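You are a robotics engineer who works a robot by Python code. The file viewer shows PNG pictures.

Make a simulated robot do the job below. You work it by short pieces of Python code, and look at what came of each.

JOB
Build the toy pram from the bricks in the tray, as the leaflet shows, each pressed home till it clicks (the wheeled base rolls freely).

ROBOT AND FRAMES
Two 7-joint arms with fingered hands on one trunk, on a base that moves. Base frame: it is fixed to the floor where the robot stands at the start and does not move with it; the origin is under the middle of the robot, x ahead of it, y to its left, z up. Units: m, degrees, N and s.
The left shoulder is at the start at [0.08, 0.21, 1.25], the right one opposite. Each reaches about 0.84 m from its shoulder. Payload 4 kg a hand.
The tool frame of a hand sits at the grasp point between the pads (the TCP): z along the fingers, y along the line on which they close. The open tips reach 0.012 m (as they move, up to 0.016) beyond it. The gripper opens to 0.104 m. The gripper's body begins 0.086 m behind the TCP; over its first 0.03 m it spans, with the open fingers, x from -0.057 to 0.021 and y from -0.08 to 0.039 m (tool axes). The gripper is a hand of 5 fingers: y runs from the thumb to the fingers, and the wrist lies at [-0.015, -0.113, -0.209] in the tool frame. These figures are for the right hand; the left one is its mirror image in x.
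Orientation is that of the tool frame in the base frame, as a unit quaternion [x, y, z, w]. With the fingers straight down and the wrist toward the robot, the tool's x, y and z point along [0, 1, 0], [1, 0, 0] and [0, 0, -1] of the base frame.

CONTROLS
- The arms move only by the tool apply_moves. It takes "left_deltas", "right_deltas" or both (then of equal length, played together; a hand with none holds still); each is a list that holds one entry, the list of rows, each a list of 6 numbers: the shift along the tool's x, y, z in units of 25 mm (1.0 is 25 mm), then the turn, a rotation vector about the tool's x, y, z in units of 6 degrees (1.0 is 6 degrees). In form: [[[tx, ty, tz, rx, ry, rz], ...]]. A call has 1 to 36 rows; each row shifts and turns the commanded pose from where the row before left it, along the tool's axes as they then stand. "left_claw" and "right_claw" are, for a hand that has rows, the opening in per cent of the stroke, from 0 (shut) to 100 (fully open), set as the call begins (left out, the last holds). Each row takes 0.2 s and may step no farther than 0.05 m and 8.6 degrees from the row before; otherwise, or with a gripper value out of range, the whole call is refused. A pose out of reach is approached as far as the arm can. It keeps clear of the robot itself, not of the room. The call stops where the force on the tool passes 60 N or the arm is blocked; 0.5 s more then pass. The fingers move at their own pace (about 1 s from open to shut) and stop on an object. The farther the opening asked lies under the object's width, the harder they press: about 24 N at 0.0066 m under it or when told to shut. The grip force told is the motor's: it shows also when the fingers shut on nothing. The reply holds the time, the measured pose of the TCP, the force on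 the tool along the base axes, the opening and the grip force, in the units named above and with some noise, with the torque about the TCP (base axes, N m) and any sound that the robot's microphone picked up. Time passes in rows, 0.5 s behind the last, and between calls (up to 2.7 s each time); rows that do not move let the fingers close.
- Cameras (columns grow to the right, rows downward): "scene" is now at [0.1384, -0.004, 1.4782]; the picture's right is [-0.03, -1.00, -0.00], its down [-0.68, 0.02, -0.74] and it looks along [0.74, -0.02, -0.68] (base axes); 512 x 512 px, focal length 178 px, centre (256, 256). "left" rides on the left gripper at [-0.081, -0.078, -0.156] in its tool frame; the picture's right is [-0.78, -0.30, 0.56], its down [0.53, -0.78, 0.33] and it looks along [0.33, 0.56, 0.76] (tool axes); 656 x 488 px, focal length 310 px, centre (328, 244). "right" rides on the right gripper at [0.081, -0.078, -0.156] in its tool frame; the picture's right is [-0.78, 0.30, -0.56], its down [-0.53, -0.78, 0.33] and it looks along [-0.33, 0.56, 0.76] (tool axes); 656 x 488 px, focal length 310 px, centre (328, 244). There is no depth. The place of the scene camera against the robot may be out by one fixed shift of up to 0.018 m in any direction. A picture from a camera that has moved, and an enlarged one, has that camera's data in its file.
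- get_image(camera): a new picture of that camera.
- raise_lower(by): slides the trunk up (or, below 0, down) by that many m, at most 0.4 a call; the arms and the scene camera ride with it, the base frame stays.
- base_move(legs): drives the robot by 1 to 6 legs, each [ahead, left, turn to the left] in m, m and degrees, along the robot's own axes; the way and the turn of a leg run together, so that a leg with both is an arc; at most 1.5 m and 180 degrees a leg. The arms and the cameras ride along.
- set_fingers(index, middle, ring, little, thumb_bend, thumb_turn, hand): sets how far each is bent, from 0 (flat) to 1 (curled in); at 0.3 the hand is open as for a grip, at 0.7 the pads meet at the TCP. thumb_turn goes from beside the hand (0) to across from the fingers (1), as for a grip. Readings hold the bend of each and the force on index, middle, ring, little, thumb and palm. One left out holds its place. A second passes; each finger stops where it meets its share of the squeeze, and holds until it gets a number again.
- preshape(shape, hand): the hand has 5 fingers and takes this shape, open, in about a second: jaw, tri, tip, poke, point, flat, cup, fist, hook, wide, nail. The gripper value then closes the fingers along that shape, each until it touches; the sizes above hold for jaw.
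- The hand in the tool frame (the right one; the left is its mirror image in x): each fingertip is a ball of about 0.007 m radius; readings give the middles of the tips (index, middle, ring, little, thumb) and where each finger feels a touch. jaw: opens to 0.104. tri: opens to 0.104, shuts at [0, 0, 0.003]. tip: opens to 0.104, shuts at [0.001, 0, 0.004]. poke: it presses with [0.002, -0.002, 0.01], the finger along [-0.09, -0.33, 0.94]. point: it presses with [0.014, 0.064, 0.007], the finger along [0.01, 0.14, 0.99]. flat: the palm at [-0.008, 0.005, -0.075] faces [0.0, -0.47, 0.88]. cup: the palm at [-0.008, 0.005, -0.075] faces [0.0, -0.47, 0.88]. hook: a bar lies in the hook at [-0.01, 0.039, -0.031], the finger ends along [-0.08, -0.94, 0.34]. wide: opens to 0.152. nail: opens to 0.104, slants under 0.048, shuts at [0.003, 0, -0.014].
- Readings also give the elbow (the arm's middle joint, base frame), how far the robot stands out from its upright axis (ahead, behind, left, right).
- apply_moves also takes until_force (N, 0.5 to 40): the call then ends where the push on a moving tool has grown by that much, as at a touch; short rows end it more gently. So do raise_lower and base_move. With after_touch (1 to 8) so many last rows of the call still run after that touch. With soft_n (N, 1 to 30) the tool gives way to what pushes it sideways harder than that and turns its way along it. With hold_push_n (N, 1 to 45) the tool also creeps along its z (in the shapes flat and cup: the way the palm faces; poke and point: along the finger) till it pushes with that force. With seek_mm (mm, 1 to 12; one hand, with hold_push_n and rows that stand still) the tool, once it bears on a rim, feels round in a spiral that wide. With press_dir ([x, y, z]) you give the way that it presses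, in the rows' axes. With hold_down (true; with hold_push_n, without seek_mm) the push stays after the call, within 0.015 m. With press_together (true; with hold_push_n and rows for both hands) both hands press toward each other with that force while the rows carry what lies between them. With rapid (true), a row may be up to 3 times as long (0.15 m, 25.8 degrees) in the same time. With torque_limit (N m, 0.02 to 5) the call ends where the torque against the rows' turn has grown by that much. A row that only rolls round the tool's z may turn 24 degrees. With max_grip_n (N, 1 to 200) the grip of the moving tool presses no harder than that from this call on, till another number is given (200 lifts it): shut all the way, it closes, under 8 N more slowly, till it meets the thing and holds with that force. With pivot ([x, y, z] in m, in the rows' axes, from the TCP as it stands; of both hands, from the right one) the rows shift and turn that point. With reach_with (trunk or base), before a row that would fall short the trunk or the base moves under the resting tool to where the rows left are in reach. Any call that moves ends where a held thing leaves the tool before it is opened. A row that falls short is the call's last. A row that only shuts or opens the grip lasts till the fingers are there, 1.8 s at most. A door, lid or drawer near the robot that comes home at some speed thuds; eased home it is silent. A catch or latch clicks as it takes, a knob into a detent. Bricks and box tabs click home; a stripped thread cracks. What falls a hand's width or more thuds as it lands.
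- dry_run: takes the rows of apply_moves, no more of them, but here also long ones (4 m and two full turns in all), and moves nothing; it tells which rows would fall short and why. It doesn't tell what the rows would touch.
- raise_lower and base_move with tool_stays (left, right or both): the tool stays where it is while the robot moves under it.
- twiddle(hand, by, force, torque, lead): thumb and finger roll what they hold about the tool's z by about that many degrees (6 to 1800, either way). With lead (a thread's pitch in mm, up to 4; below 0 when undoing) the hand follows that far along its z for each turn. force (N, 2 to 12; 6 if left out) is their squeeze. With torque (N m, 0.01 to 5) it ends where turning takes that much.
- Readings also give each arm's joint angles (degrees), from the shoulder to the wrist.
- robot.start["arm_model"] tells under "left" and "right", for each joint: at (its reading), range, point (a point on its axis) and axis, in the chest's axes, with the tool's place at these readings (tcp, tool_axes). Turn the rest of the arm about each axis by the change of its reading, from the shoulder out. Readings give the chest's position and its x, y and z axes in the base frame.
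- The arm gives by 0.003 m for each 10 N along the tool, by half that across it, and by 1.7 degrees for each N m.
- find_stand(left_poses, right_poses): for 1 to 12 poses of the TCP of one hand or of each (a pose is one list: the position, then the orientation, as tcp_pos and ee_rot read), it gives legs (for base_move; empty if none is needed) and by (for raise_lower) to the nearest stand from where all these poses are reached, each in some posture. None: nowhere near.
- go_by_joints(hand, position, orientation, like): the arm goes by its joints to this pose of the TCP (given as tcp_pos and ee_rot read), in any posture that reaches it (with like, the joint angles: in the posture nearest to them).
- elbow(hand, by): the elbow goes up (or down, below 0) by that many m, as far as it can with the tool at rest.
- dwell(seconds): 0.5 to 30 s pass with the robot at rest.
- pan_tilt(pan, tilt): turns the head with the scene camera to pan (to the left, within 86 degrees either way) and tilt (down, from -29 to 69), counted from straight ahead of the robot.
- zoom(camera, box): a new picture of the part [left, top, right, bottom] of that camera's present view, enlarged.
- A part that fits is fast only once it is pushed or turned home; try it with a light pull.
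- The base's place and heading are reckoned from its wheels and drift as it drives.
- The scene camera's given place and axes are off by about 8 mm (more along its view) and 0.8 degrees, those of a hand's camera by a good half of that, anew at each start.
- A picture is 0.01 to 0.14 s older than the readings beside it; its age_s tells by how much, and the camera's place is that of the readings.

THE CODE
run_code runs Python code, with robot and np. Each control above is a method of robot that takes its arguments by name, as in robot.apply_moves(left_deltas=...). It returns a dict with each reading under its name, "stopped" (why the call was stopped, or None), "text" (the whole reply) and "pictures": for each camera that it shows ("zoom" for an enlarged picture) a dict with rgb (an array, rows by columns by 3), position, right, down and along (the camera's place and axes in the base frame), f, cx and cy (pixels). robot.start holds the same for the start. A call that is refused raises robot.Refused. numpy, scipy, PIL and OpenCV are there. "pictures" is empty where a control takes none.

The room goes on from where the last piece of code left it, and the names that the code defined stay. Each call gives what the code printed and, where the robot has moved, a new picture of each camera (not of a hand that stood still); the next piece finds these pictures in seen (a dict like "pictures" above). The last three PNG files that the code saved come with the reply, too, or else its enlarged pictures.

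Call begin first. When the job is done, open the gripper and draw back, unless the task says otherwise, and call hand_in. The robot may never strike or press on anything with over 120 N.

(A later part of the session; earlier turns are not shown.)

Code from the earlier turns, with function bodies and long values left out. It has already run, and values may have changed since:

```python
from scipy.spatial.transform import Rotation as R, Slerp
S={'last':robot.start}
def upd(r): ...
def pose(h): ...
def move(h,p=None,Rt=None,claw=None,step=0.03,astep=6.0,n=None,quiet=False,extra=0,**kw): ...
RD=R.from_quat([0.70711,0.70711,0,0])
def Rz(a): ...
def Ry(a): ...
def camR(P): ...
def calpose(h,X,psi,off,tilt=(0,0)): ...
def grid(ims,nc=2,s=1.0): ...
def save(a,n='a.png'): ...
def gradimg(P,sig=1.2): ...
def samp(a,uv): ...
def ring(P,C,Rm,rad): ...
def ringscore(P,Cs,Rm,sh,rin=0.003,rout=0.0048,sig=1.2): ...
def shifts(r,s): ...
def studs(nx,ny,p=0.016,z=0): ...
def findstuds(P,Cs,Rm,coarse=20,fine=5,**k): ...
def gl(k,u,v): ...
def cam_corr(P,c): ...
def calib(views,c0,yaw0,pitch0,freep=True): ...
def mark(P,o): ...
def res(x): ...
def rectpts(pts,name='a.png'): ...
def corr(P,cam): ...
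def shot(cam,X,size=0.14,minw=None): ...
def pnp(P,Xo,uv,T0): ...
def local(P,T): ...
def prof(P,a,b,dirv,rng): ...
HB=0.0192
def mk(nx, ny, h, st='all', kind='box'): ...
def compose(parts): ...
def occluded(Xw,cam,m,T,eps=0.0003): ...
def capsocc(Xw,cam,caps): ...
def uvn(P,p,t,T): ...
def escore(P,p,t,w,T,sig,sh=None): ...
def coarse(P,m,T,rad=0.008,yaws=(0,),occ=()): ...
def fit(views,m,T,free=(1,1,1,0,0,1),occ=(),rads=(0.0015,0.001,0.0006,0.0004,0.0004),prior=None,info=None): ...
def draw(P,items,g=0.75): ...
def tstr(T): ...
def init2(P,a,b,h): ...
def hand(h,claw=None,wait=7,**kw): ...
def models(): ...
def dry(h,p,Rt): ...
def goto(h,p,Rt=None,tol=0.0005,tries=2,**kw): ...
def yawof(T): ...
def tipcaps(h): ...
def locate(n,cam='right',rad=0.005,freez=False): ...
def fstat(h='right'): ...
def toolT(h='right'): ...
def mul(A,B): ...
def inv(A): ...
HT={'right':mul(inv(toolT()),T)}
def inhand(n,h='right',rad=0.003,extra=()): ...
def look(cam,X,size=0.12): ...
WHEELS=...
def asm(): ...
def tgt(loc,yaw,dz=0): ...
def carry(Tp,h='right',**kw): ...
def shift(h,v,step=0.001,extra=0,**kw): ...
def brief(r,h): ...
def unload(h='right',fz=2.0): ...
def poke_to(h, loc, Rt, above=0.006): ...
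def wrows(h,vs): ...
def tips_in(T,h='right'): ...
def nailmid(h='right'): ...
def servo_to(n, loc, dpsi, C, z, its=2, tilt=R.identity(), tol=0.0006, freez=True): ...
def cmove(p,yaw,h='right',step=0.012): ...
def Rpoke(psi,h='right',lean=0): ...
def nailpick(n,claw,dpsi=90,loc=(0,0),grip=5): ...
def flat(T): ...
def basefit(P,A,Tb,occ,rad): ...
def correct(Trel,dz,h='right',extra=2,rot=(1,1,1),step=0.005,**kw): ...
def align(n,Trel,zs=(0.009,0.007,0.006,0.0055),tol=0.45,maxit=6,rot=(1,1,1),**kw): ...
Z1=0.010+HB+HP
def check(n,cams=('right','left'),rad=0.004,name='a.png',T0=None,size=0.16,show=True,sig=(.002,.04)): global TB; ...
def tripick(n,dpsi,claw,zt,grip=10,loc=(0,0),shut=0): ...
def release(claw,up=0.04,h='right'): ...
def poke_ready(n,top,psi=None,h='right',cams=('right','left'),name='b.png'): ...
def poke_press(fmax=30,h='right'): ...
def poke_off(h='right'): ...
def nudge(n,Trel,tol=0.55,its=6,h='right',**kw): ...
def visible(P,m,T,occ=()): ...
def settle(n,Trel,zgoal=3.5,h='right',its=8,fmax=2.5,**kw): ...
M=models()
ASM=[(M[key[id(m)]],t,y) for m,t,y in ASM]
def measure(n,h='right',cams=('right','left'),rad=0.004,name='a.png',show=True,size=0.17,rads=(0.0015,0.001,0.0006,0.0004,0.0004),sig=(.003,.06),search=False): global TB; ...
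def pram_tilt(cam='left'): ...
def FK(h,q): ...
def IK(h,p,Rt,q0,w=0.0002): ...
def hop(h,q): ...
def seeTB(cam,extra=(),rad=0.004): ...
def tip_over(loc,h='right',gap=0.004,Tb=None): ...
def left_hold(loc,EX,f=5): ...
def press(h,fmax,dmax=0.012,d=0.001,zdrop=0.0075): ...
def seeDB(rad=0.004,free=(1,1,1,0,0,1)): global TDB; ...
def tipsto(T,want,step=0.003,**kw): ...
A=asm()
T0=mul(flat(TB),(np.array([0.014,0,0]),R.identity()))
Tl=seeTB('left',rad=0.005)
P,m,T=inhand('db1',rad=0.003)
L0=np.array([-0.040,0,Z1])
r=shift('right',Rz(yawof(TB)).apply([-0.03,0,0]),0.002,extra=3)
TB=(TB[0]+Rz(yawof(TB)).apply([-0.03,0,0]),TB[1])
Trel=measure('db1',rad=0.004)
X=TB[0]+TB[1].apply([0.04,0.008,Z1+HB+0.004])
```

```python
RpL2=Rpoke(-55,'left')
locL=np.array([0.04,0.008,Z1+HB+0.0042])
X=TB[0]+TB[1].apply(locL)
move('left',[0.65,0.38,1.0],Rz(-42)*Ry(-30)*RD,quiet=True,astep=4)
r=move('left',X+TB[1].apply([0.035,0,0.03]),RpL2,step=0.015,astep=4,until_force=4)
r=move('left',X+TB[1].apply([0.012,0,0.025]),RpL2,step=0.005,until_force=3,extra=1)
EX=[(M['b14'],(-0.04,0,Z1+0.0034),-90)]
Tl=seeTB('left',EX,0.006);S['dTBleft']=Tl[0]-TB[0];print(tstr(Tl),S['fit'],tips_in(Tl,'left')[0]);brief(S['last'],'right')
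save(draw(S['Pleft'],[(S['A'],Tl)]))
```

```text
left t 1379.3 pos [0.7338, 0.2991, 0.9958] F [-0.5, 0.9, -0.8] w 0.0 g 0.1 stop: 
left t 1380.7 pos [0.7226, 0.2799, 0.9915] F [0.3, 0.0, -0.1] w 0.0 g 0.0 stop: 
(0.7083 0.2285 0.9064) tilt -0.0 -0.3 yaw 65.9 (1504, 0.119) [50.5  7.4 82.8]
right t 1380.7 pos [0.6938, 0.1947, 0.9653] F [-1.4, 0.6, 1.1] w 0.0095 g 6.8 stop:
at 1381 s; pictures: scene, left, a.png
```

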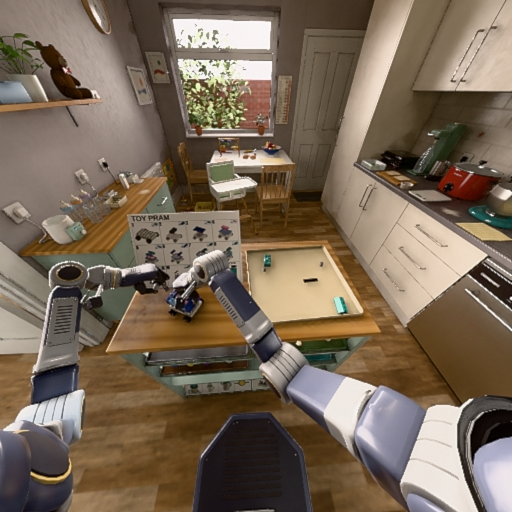

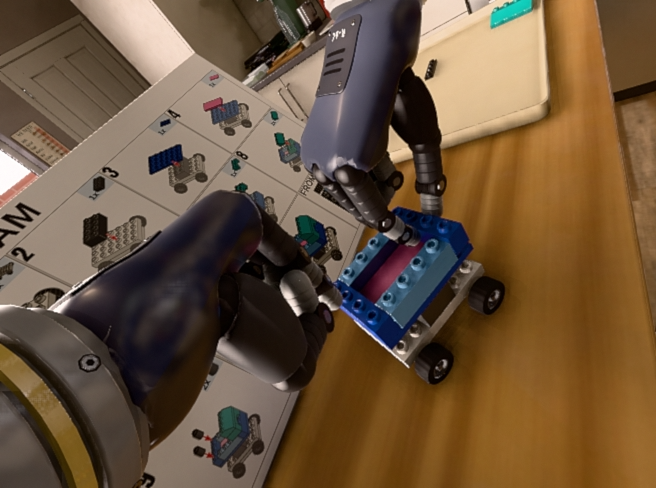

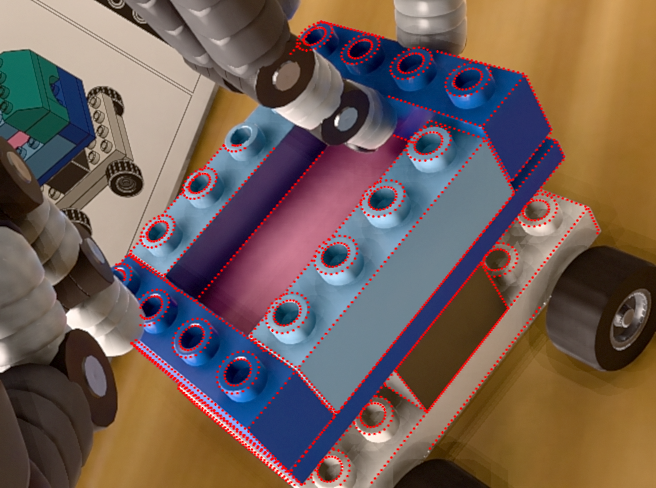

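```python
for g in (0.008,0.003):
    tip_over(locL,'left',g,Tl);Tl=seeTB('left',EX,0.002);print(tips_in(Tl,'left')[0])
r=shift('right',[0,0,-0.001],0.0005,extra=2);brief(r,'right')
r=shift('left',[0,0,-0.008],0.001,until_force=2.0);brief(r,'left');brief(r,'right')
Tl=seeTB('left',EX,0.002);print(tips_in(Tl,'left')[0]);S['dTBleft']=Tl[0]-TB[0]
Trel=measure('db1',rad=0.002);fstat()
```

```text
[39.4  8.  73.9]
[39.5  8.  69.5]
right t 1384.0 pos [0.6943, 0.1946, 0.9638] F [-1.0, 0.5, 3.2] w 0.0102 g 6.8 stop: 
left t 1385.5 pos [0.7181, 0.2701, 0.975] F [-0.7, 0.2, 0.0] w 0.0 g 0.1 stop: stopped in row 5 (left hand): the force on the tool changed by as much as was asked; the commanded pose now li
right t 1385.5 pos [0.6943, 0.1947, 0.9641] F [0.1, 0.3, 1.1] w 0.0102 g 7.1 stop: stopped in row 5 (left hand): the force on the tool changed by as much as was asked; the commanded pose now li
[38.8  7.2 67.6]
right (0.7080 0.2286 0.9068) tilt 0.1 0.2 yaw 65.4 (1114, 0.056); left (0.7083 0.2291 0.9052) tilt 0.2 -0.2 yaw 65.5 (1028, 0.125); 
OFF [-0.01 -0.05  3.16] deg [ 0.3  1.4 -0.3] (one cam [ 0.  -0.1  3.2] ) in tool [ 0.6 -2.4 18.2] [177.6  -1.6 179.6]
  fingers [7.7, 0.0, 0.0, 0.0, 7.6, 0.0] w 0.0102 g 7.1 tips [[1.1, 11.5, 3.8], [-7.8, -2.6, -58.2], [0.0, -15.3, 2.1]]
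at 1386 s; pictures: scene, left, a.png
```

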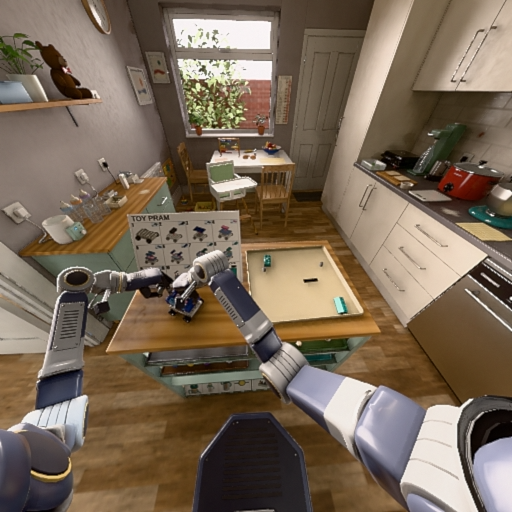

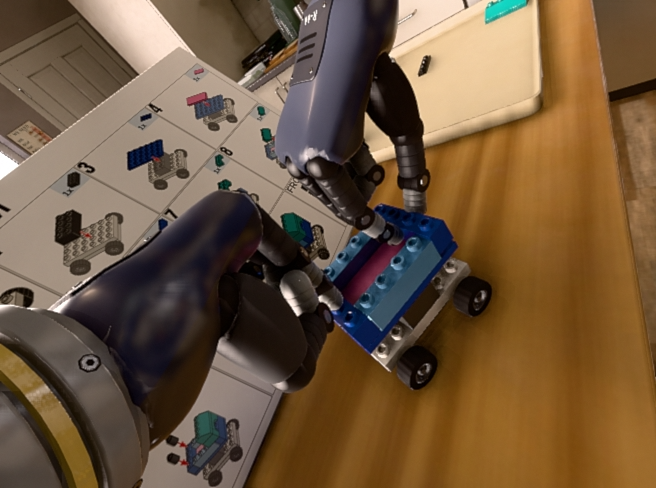

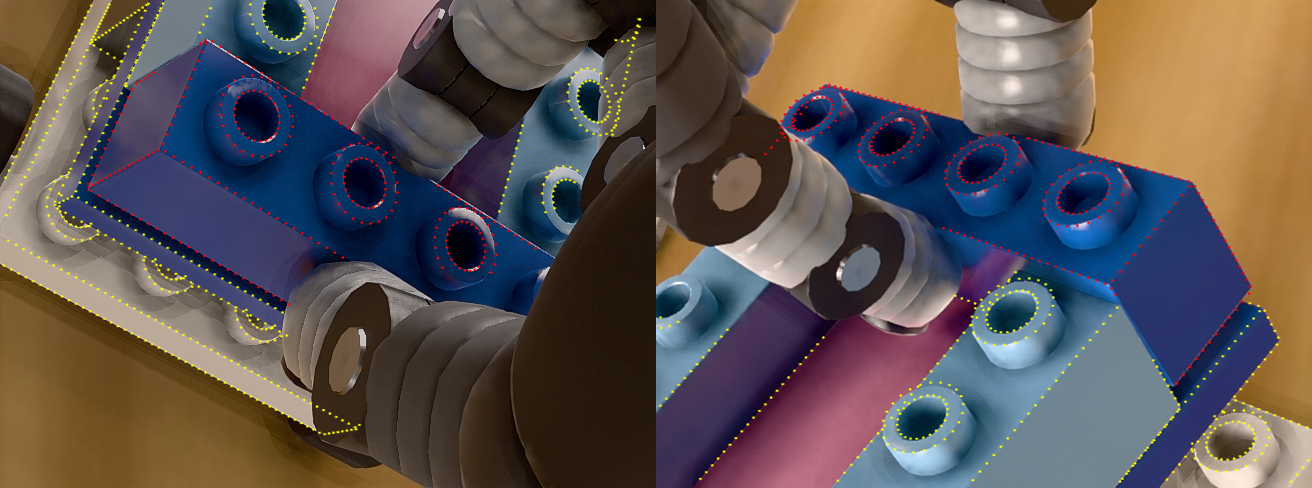

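```python
def two(dl,dr,extra=3,**kw):
    a={}
    for h,d in (('left',dl),('right',dr)):
        p,Rr=pose(h);d=np.array([0,0,d]) if np.isscalar(d) else np.array(d)
        a[h+'_deltas']=[[list(map(float,Rr.inv().apply(d)/2/0.025))+[0,0,0]]*2+[[0]*6]*extra]
    r=upd(robot.apply_moves(**a,**kw))
    snd=[l for l in r['text'].split('\n') if any(w in l.lower() for w in ['sound','heard','click','thud','micro','pop'])]
    print('L',r['left_ft_force'],round(r['left_tcp_pos'][2],4),'R',r['right_ft_force'],round(r['right_tcp_pos'][2],4),snd,r['stopped'] or '')
    S['snd']=snd
    return r
for i in range(8):
    fl=S['last']['left_ft_force'][2];fr=S['last']['right_ft_force'][2]
    if fl>4.5 and fr>3:break
    r=two(-0.001 if fl<4.5 else 0,-0.0006 if (fr<3 and fl>0.8) else 0)
    if S['snd'] or r['stopped']:break
Tl=seeTB('left',EX,0.002);print(tstr(Tl),tips_in(Tl,'left')[0]);S['dTBleft']=Tl[0]-TB[0]
Trel=measure('db1',rad=0.002);fstat();print(tips_in(TB))
```

```text
L [0.4, 0.0, 1.7] 0.9743 R [-0.6, 0.0, 1.1] 0.9642 [] 
L [-0.5, 0.8, 4.9] 0.9742 R [0.3, -0.2, 2.2] 0.9642 [] 
L [-0.5, 1.0, 4.9] 0.9742 R [-0.4, -1.5, 2.8] 0.9643 [] 
L [-0.3, 0.1, 4.2] 0.974 R [0.0, -1.8, 3.8] 0.9642 [] 
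L [0.4, -1.6, 4.4] 0.9749 R [-0.5, 0.5, 2.9] 0.9641 [] 
L [0.2, -0.4, 6.3] 0.9748 R [0.9, -0.8, 4.5] 0.9639 [] 
(0.7089 0.2295 0.9060) tilt 0.1 -0.1 yaw 65.8 [38.4  7.9 64.6]
right (0.7081 0.2290 0.9061) tilt 0.1 0.4 yaw 65.4 (1104, 0.059); left (0.7086 0.2294 0.9063) tilt 0.1 -0.1 yaw 65.8 (1016, 0.134); 
OFF [-0.03 -0.02  3.15] deg [ 0.1  0.8 -0.3] (one cam [ 0.1 -0.2  3.1] ) in tool [ 0.5 -2.4 17.9] [177.9  -1.5 179.6]
  fingers [7.4, 0.0, 0.0, 0.0, 7.4, 0.1] w 0.0088 g 7.0 tips [[1.1, 11.5, 3.8], [-7.8, -2.6, -58.2], [-0.1, -14.7, 2.8]]
[[-26.5   0.8  53.2]
 [-42.1  -6.5 115. ]
 [-52.7  -0.1  53.6]]
at 1394 s; pictures: scene, a.png
```

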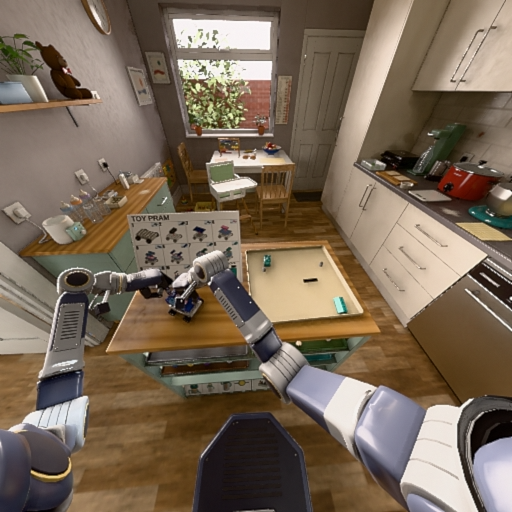

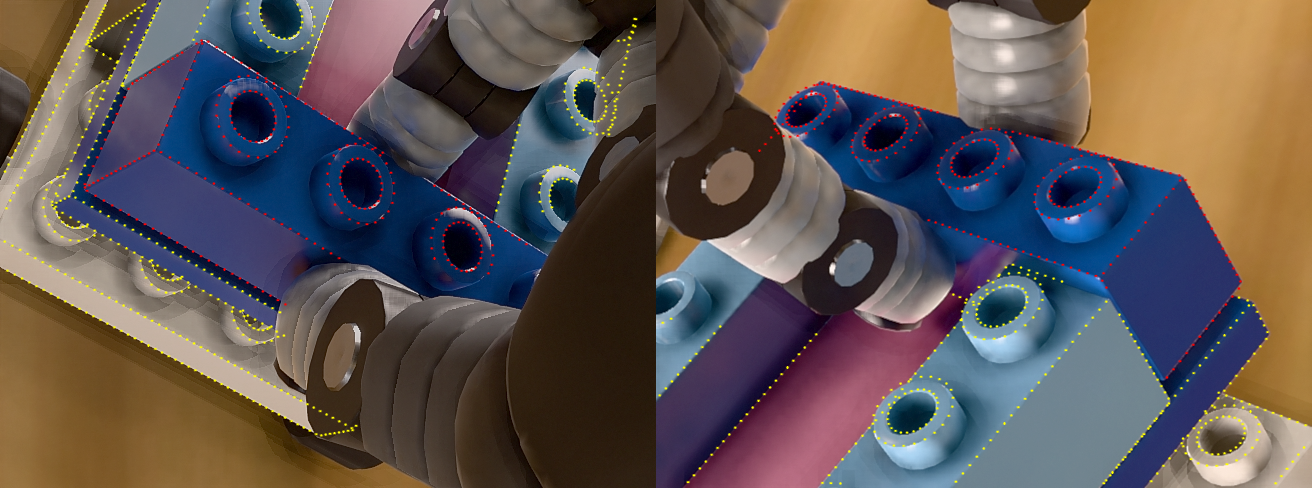

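```python
r=hand('right',None,wait=3,max_grip_n=13);fstat()
z0=S['last']['right_tcp_pos'][2]
for i in range(12):
    r=two(0,-0.001,extra=1)
    if S['snd'] or r['stopped'] or r['right_ft_force'][2]>13.5 or z0-r['right_tcp_pos'][2]>0.005:break
fstat()
if any('click' in s for s in S['snd']):
    r=hand('right',None,wait=2,max_grip_n=8)
    Tq=check('db1',rad=0.002)
else:
    Trel=measure('db1',rad=0.002)
print(tips_in(TB))
```

```text
fingers [12.9, 0.1, 0.0, 0.1, 13.3, 0.1] w 0.0084 g 13.2 tips [[1.1, 11.2, 4.8], [-7.8, -2.6, -58.2], [0.5, -13.0, 2.5]]
L [1.1, -0.6, 6.3] 0.9748 R [-0.7, 0.0, 4.1] 0.9644 [] 
L [-0.9, 1.2, 5.5] 0.9738 R [-0.5, -0.8, 6.3] 0.9631 [] 
L [-1.5, 1.9, 6.0] 0.9738 R [-0.1, -1.1, 7.0] 0.9627 [] 
L [-2.2, 2.5, 4.8] 0.9738 R [-0.4, -1.1, 8.5] 0.9635 [] 
L [-1.3, 1.9, 5.6] 0.9738 R [-1.2, -1.1, 9.6] 0.9634 [] 
L [-1.4, 2.4, 5.4] 0.9728 R [-0.8, -1.5, 10.7] 0.9617 [] 
L [-0.9, 1.3, 5.8] 0.9729 R [-2.0, -1.4, 11.1] 0.9625 [] 
L [-1.8, 1.4, 4.7] 0.9729 R [-1.4, -2.9, 11.9] 0.9623 [] 
L [-0.5, 2.8, 5.1] 0.9729 R [-1.4, -1.2, 13.2] 0.9622 [] 
L [0.0, 2.3, 5.3] 0.9729 R [-1.0, -1.1, 15.2] 0.9621 [] 
  fingers [17.2, 0.0, 0.1, 0.0, 16.0, 0.1] w 0.0087 g 12.6 tips [[0.4, 9.6, 3.9], [-7.8, -2.6, -58.2], [-0.2, -15.6, 2.6]]
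right (0.7088 0.2303 0.9064) tilt 0.2 0.3 yaw 65.5 (1087, 0.058); left (0.7083 0.2293 0.9049) tilt 0.1 0.1 yaw 65.5 (1047, 0.134); 
OFF [-0.02  0.07  1.68] deg [ 2.1  1.3 -0.3] (one cam [ 0.  -0.1  1.7] ) in tool [ 1.1 -3.1 16.6] [176.8  -3.5 179.7]
[[-27.7  -0.4  50.4]
 [-42.   -6.9 112.3]
 [-52.9  -0.7  50.9]]
at 1403 s; pictures: scene, a.png
```

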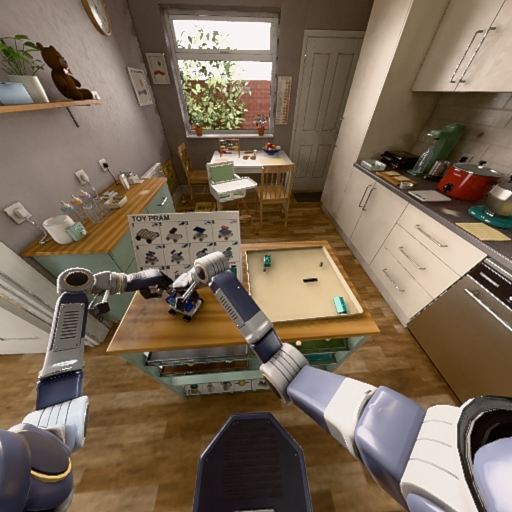

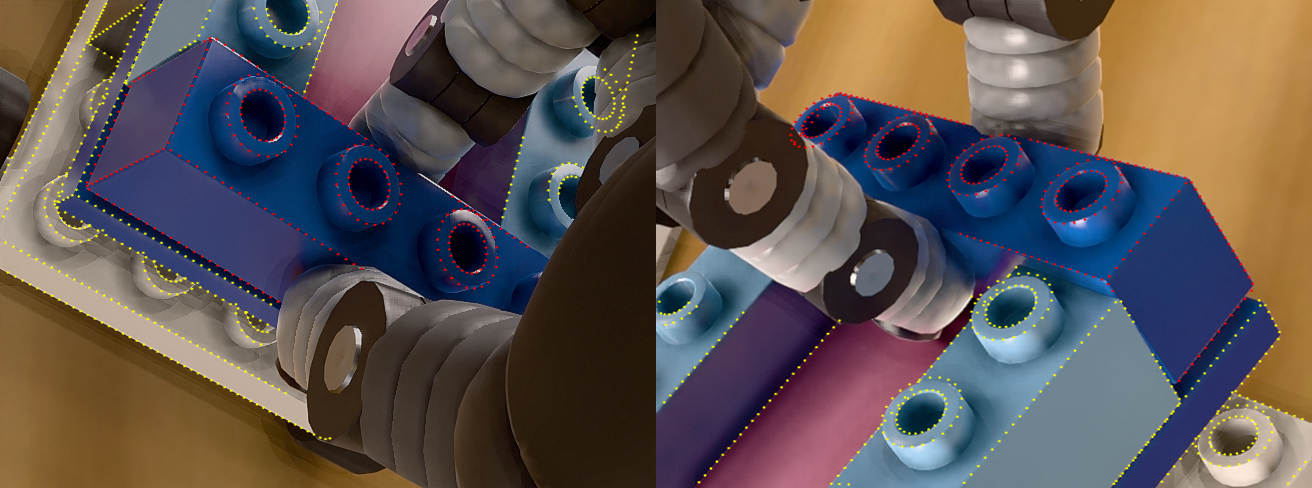

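```python
for i in range(3):
    if S['last']['left_ft_force'][2]>7.3:break
    r=two(-0.001,0,extra=1)
    if S['snd']:break
if not S['snd']:
  for i in range(4):
    r=two(0,TB[1].apply([0,0.0008,-0.0008]),extra=1)
    if S['snd'] or r['stopped'] or r['right_ft_force'][2]>18:break
fstat()
Trel=measure('db1',rad=0.002);print(tips_in(TB))
```

```text
L [-0.2, 2.0, 6.8] 0.9727 R [-1.5, -1.5, 14.2] 0.9621 [] 
L [-0.6, 1.8, 7.8] 0.9725 R [-1.4, -2.2, 14.4] 0.9621 [] 
L [-0.6, 2.0, 7.9] 0.9721 R [-0.1, -2.1, 15.5] 0.9621 [] 
L [-0.8, 1.9, 8.4] 0.9721 R [1.1, -1.7, 16.7] 0.962 [] 
L [-1.8, 1.8, 9.3] 0.9721 R [2.2, -3.3, 17.6] 0.962 [] 
L [-1.7, 1.8, 8.5] 0.9731 R [6.8, -2.8, 19.6] 0.961 [] 
  fingers [25.6, 0.0, 0.1, 0.0, 17.2, 0.0] w 0.0095 g 13.2 tips [[8.0, 8.5, 4.2], [-7.8, -2.6, -58.2], [2.0, -15.7, 3.4]]
right (0.7079 0.2285 0.9069) tilt 0.1 0.3 yaw 65.3 (1107, 0.062); left (0.7076 0.2291 0.9052) tilt 0.1 0.0 yaw 65.5 (1015, 0.132); 
OFF [-2.52  1.47  5.13] deg [ 2.2  2.2 -0.6] (one cam [-2.5  1.4  5.1] ) in tool [ 4.2 -6.7 12.4] [175.5  -3.8 179.6]
[[-27.5   5.2  49.4]
 [-41.5  -8.7 111.7]
 [-51.9  -0.3  49.4]]
at 1408 s; pictures: scene, a.png
```

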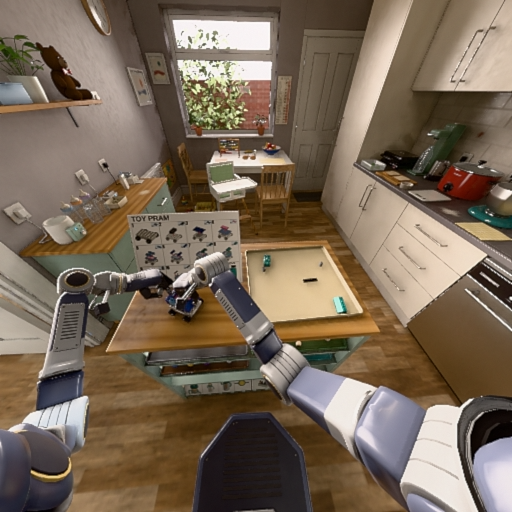

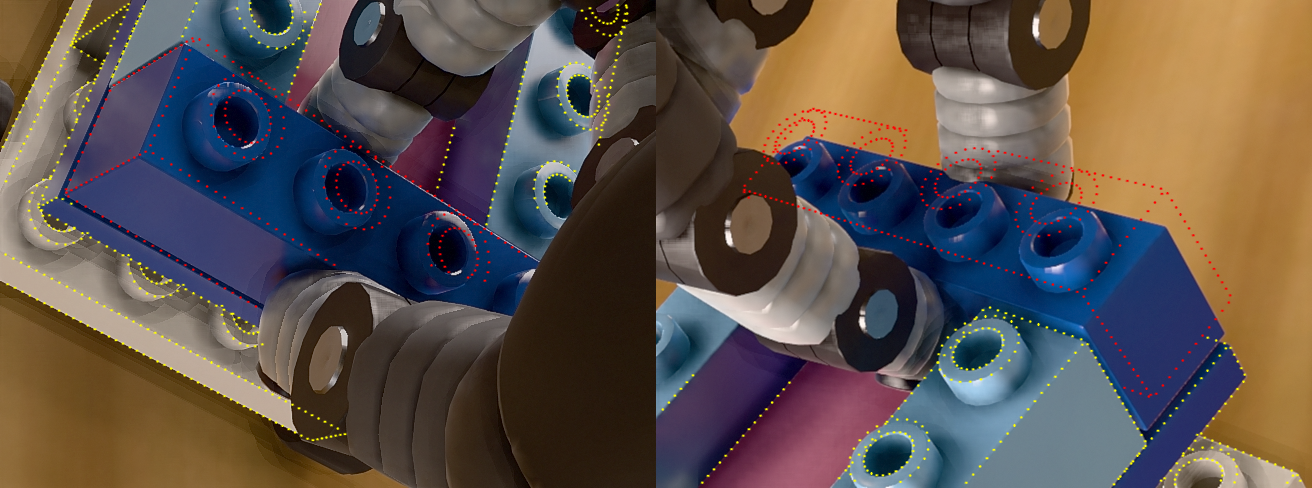

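```python
Tq=check('db1',rad=0.002,show=False)
r=two(0.0015,TB[1].apply([0,-0.003,0.005]),extra=1)
r=hand('right',None,wait=3,max_grip_n=7)
for i in range(6):
    fl=S['last']['left_ft_force'][2];fr=S['last']['right_ft_force'][2]
    if fl<1 and fr<2:break
    r=two(0.0012,0.0016 if fr>2 else 0,extra=1)
r=shift('left',[0,0,0.012],0.003)
r=hand('right',24,wait=7);fstat()
r=shift('right',[0,0,0.03],0.004,extra=1)
Tq=check('db1',rad=0.004)
```

```text
right (0.7080 0.2286 0.9068) tilt 0.1 0.4 yaw 65.3 (1126, 0.059); left (0.7076 0.2292 0.9052) tilt 0.1 0.0 yaw 65.5 (1132, 0.131); 
OFF mm [0.09 0.05 1.04] deg [ 0.8 -0.4  0.3] (510, 0.114)
L [-2.1, 0.6, 7.6] 0.9719 R [2.4, -2.1, 10.3] 0.9611 [] 
L [-0.4, 1.1, 4.7] 0.9744 R [-2.6, -0.5, 10.5] 0.9618 [] 
L [-0.5, 0.5, 2.5] 0.9737 R [-2.7, 0.8, 7.1] 0.9612 [] 
L [-1.0, -0.1, 1.8] 0.9738 R [-1.3, 1.1, 3.2] 0.9609 [] 
L [0.7, 0.3, 0.9] 0.975 R [-0.7, 1.7, 2.0] 0.9618 [] 
L [-0.2, 0.6, 0.1] 0.9773 R [-1.2, 0.2, 2.2] 0.9617 [] 
L [0.7, -0.1, -0.2] 0.9775 R [-0.9, 0.7, 1.6] 0.9616 [] 
  fingers [0.3, 0.1, 0.0, 0.0, 0.0, 0.0] w 0.0245 g 0.0 tips [[-0.3, 20.1, 4.2], [-8.7, -4.5, -47.0], [-0.2, -21.1, 3.0]]
right (0.7081 0.2287 0.9077) tilt 0.2 0.0 yaw 67.3 (729, 0.05); left (0.7107 0.2311 0.9061) tilt -0.2 -0.0 yaw 67.5 (679, 0.095); 
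OFF mm [0.31 0.03 1.81] deg [-0.2 -2.1 -0.2] (127, 0.047)
at 1421 s; pictures: scene, right, left, a.png
```

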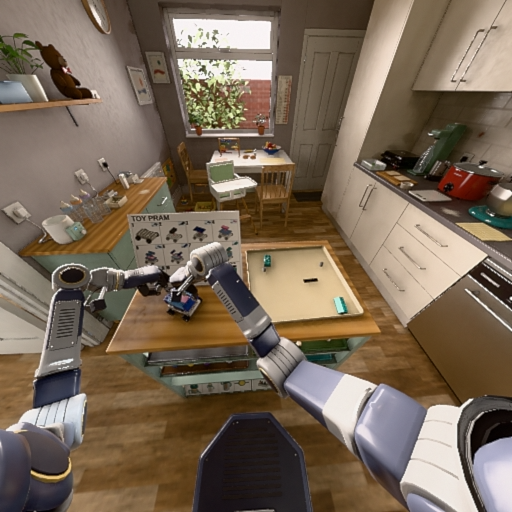

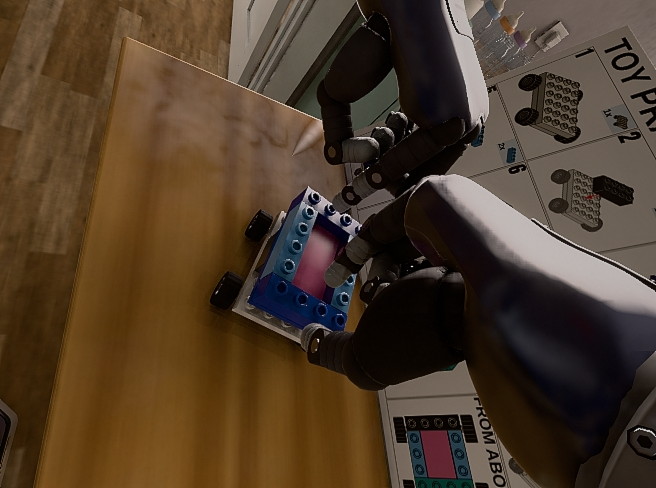

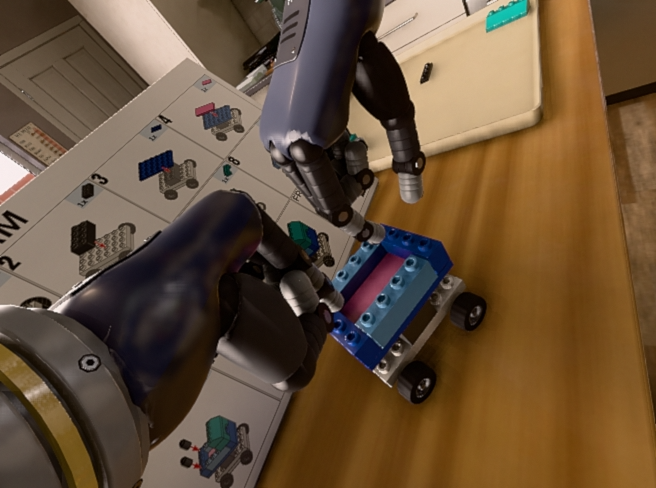

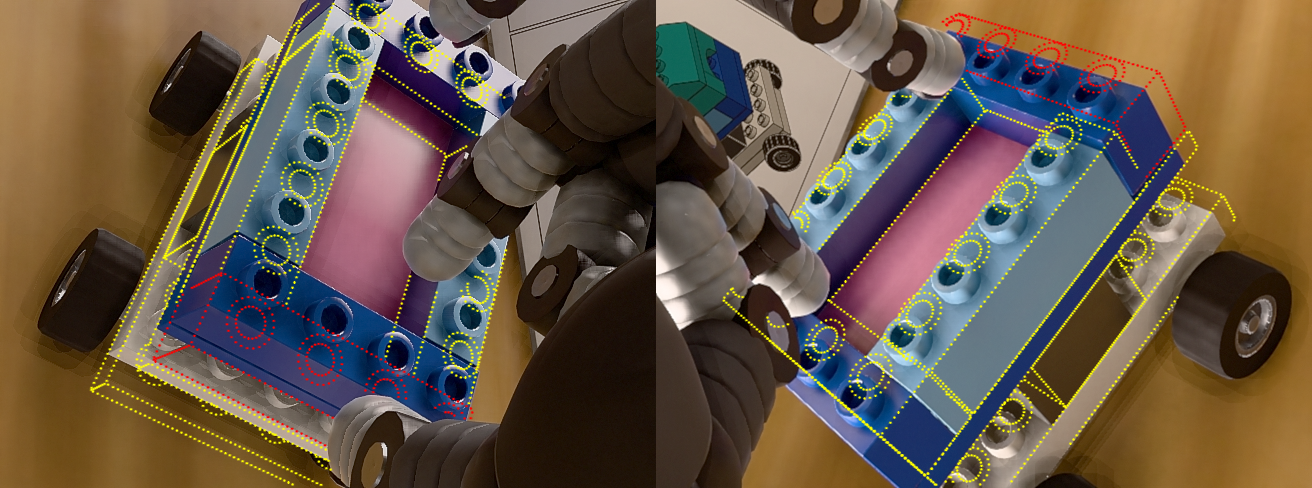

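```python
def findTB(cam='right',extra=(),span=0.03):
    global TB
    A=compose(ASM+list(extra));A['boxes']+=WHEELS
    T0=flat((TB[0]+(S.get('dTB'+cam,0) if cam!='right' else 0),TB[1]));P=look(cam,T0[0]+[0,0,0.035],0.2)
    best=(-1e9,None);d=(T0[0]-P['position'])@P['along'];k=P['f']/d;sh=shifts(0.0025*k,max(1.5,k*0.0006))
    for dy in (-3,-1.5,0,1.5,3):
        Ty=(T0[0],Rz(dy)*T0[1]);p,t,w=visible(P,A,Ty,());s=max(1,len(p)//500)
        for dx in np.arange(-span,span+1e-6,0.003):
            T1=(T0[0]+T0[1].apply([dx,0,0]),Ty[1]);sc=escore(P,p[::s],t[::s],w[::s],T1,1.5,sh).max()
            if sc>best[0]:best=(sc,T1)
    Tb=basefit(P,A,best[1],[],0.003);print(cam,tstr(Tb),S['fit'])
    if cam=='right':TB=Tb
    else:S['dTB'+cam]=Tb[0]-TB[0]
    S['P'+cam]=P;S['A']=A
    return Tb
EX=[(M['b14'],(-0.04,0,Z1+0.001),-90)]
import time;t=time.time();findTB('right',EX);print(time.time()-t)
Tq=check('db1',rad=0.002)
```

```text
right (0.7118 0.2371 0.9070) tilt 0.2 0.4 yaw 67.2 (1566, 0.123)
4.155308961868286
right (0.7118 0.2370 0.9070) tilt 0.2 0.4 yaw 67.2 (1267, 0.058); left (0.7126 0.2360 0.9061) tilt -0.1 -0.0 yaw 67.4 (1155, 0.122); 
OFF mm [ 0.19 -0.03  0.95] deg [ 0.7 -2.8  0.3] (606, 0.108)
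at 1421 s; pictures: a.png
```

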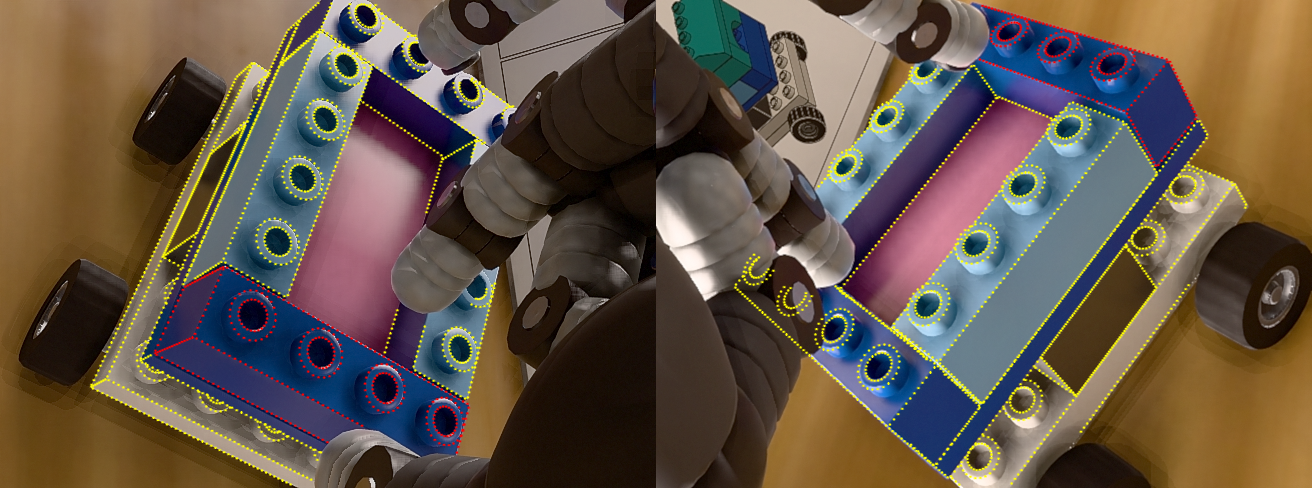

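```python
r=shift('right',TB[1].apply([-0.02,0,0.02]),0.008)
upd(robot.preshape(shape='poke',hand='right'));r=hand('right',None,wait=6,max_grip_n=12)
RpR=Rpoke(45,'right');top=np.array([-0.0402,0.002,Z1+HB+0.001+0.0035])
X=TB[0]+TB[1].apply(top);print(dry('right',X+[0,0,0.01],RpR))
goto('right',X+[0,0,0.03],RpR)
findTB('right',EX,0.009)
tip_over(top,'right',0.008);Tq=check('db1',rad=0.002,show=False)
Tl=seeTB('left',EX,0.003);tip_over(locL,'left',0.004,Tl)
tip_over(top,'right',0.003);Tq=check('db1',rad=0.002)
Tl=seeTB('left',EX,0.002);print(tips_in(TB)[0],tips_in(Tl,'left')[0])
```

```text
every row is in reach
right (0.7142 0.2370 0.9054) tilt -0.0 0.3 yaw 67.2 (1817, 0.134)
right (0.7131 0.2362 0.9062) tilt 0.1 0.3 yaw 67.2 (1568, 0.125); left (0.7126 0.2359 0.9061) tilt -0.1 0.0 yaw 67.4 (1237, 0.119); 
OFF mm [ 0.23 -0.04  1.03] deg [ 0.6 -3.   0. ] (496, 0.109)
right (0.7115 0.2357 0.9055) tilt 0.2 0.3 yaw 67.1 (1470, 0.12); left (0.7116 0.2360 0.9062) tilt 0.0 -0.1 yaw 67.5 (1265, 0.13); 
OFF mm [0.24 0.04 0.91] deg [ 0.8 -2.7  0.3] (466, 0.112)
[-40.9   2.1  69. ] [39.8  7.8 69.7]
at 1432 s; pictures: scene, right, left, a.png
```

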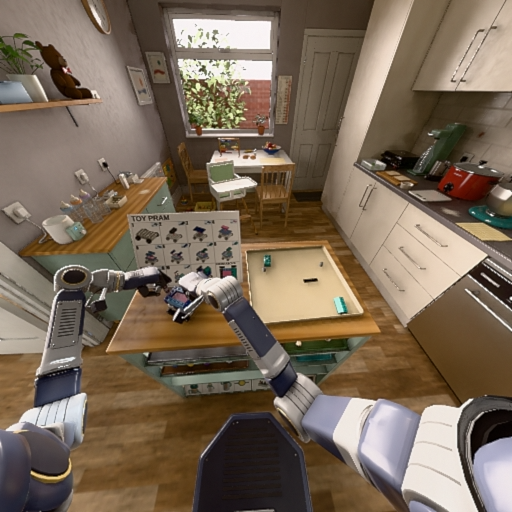

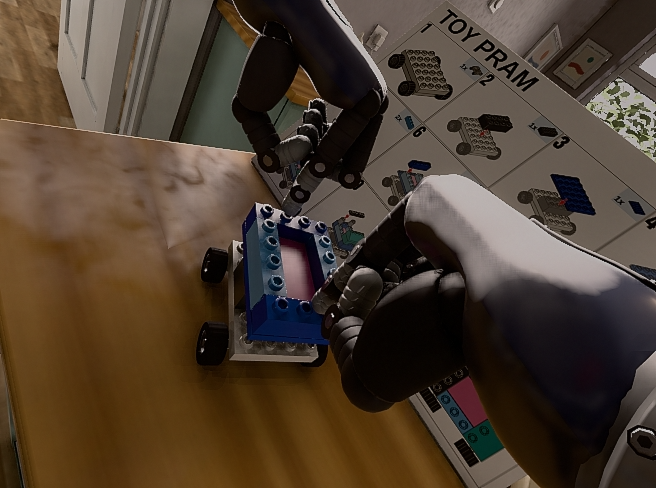

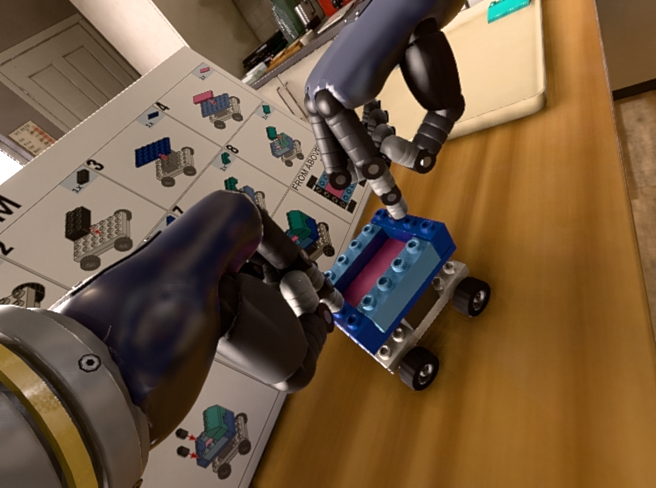

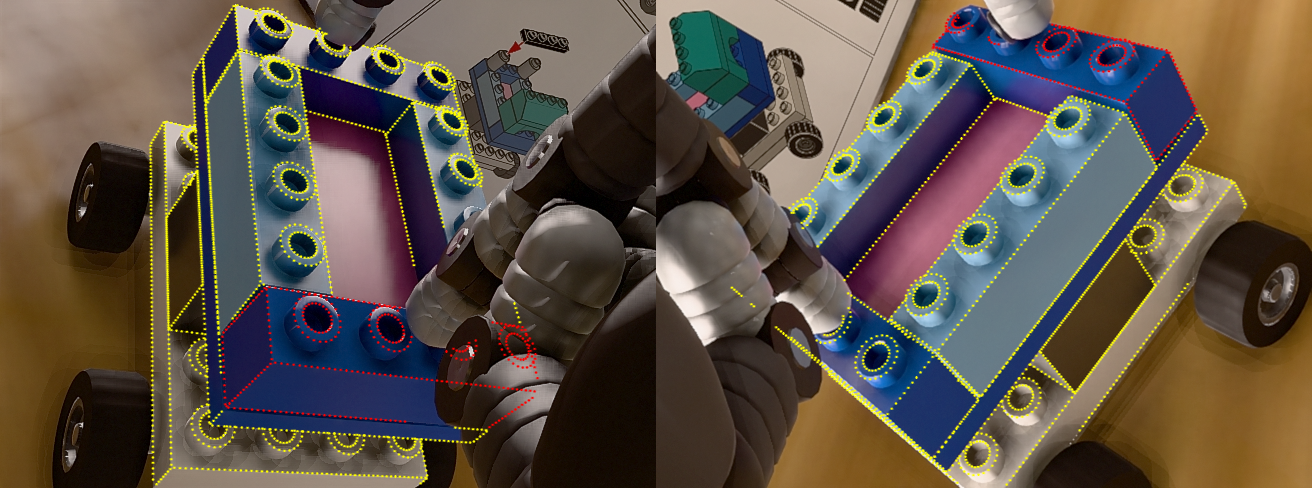

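```python
for i in range(12):
    fl=S['last']['left_ft_force'][2];fr=S['last']['right_ft_force'][2]
    if fl>2.5 and fr>2:break
    r=two(-0.001 if fl<2.5 else 0,-0.0008 if fr<2 else 0,extra=2)
    if S['snd'] or r['stopped']:break
Tq=check('db1',rad=0.003)
Tl=seeTB('left',EX,0.002);print(tips_in(TB)[0],tips_in(Tl,'left')[0])
```

```text
L [-0.2, 0.7, 0.4] 0.9771 R [0.6, 0.0, 0.3] 0.979 [] 
L [0.3, 0.2, 0.1] 0.9764 R [1.2, 0.4, -0.1] 0.9765 [] 
L [-0.7, 0.0, 0.4] 0.9741 R [-0.7, 0.1, -0.1] 0.9762 [] 
L [-0.1, 0.9, 2.1] 0.974 R [-0.5, 0.3, 0.0] 0.9754 [] 
L [-0.8, 0.4, 2.6] 0.9739 R [-0.7, -1.3, 1.2] 0.9755 [] 
L [0.3, 0.5, 2.4] 0.9739 R [0.3, -0.4, 0.3] 0.9749 [] 
L [0.2, -0.6, 2.6] 0.9736 R [0.5, 1.1, 1.7] 0.9747 [] 
L [0.1, 0.3, 4.6] 0.9724 R [-0.4, -0.3, 2.9] 0.9744 [] 
right (0.7120 0.2354 0.9058) tilt 0.1 0.4 yaw 67.2 (1451, 0.12); left (0.7118 0.2349 0.9054) tilt 0.0 -0.2 yaw 67.5 (1223, 0.129); 
OFF mm [0.18 0.08 1.05] deg [ 0.7 -2.8  0.3] (416, 0.108)
[-38.9   1.4  65.3] [39.6  7.5 64.6]
at 1439 s; pictures: scene, right, left, a.png
```

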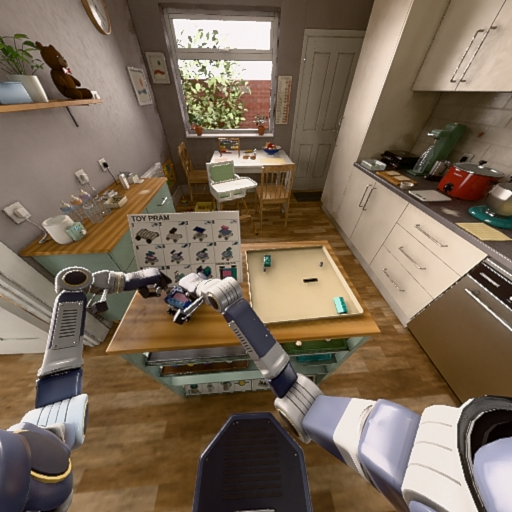

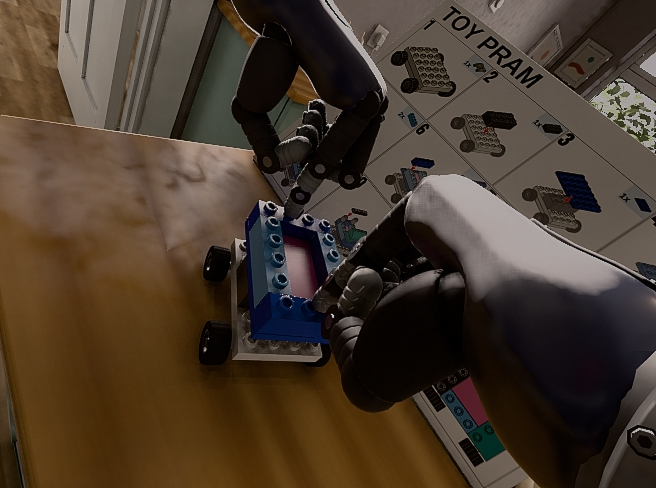

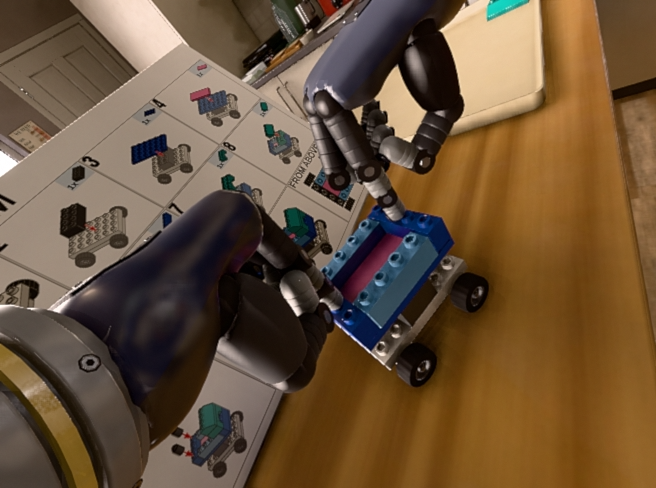

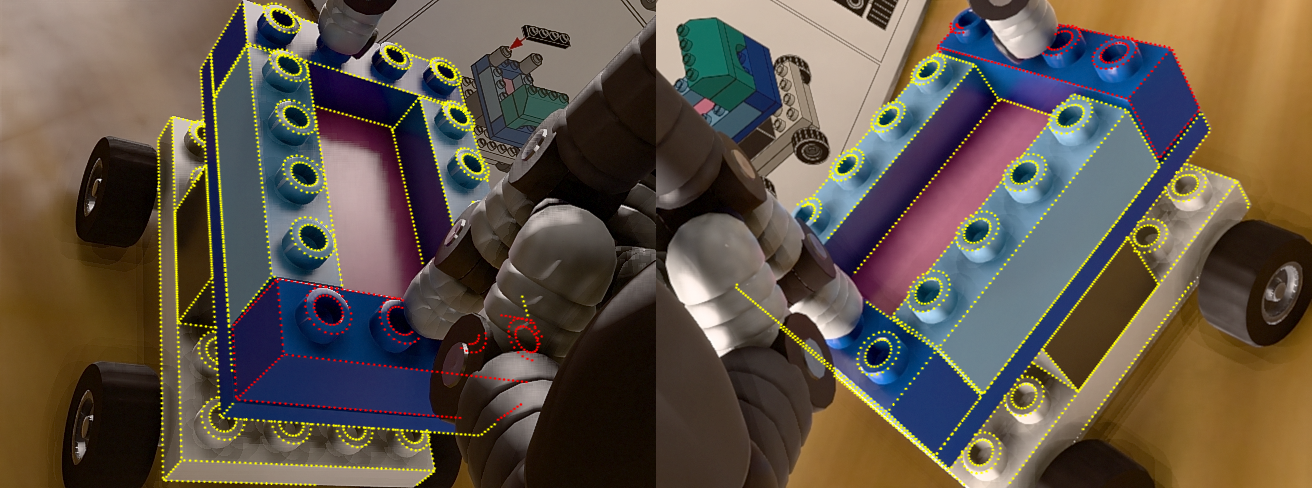

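```python
z0=S['last']['right_tcp_pos'][2]
for i in range(14):
    fl=S['last']['left_ft_force'][2];fr=S['last']['right_ft_force'][2]
    r=two(-0.0008 if fl<max(5,0.5*fr+1) else 0,-0.001,extra=1)
    if S['snd'] or r['stopped'] or r['right_ft_force'][2]>17 or z0-r['right_tcp_pos'][2]>0.005:break
Tq=check('db1',rad=0.003)
Tl=seeTB('left',EX,0.002);print(tips_in(TB)[0],tips_in(Tl,'left')[0])
```

```text
L [-1.2, 1.5, 5.9] 0.9736 R [0.5, -1.2, 4.8] 0.9747 [] 
L [-1.7, 0.9, 5.6] 0.9736 R [1.0, -0.5, 5.7] 0.9733 [] 
L [-2.0, 0.6, 6.3] 0.9736 R [2.8, 0.0, 5.2] 0.9734 [] 
L [-3.5, 1.3, 6.1] 0.9735 R [2.0, -0.2, 5.0] 0.9716 [] 
L [-2.5, -0.3, 5.5] 0.9724 R [2.4, 0.9, 4.0] 0.9693 [] 
right (0.7114 0.2327 0.9072) tilt -0.0 0.3 yaw 67.1 (1426, 0.087); left (0.7095 0.2322 0.9069) tilt 0.1 -0.0 yaw 67.3 (1293, 0.131); 
OFF mm [0.09 0.05 0.93] deg [0.6 0.5 0. ] (385, 0.11)
[-32.6   0.8  60.1] [40.4  6.3 64.8]
at 1445 s; pictures: scene, right, a.png
```

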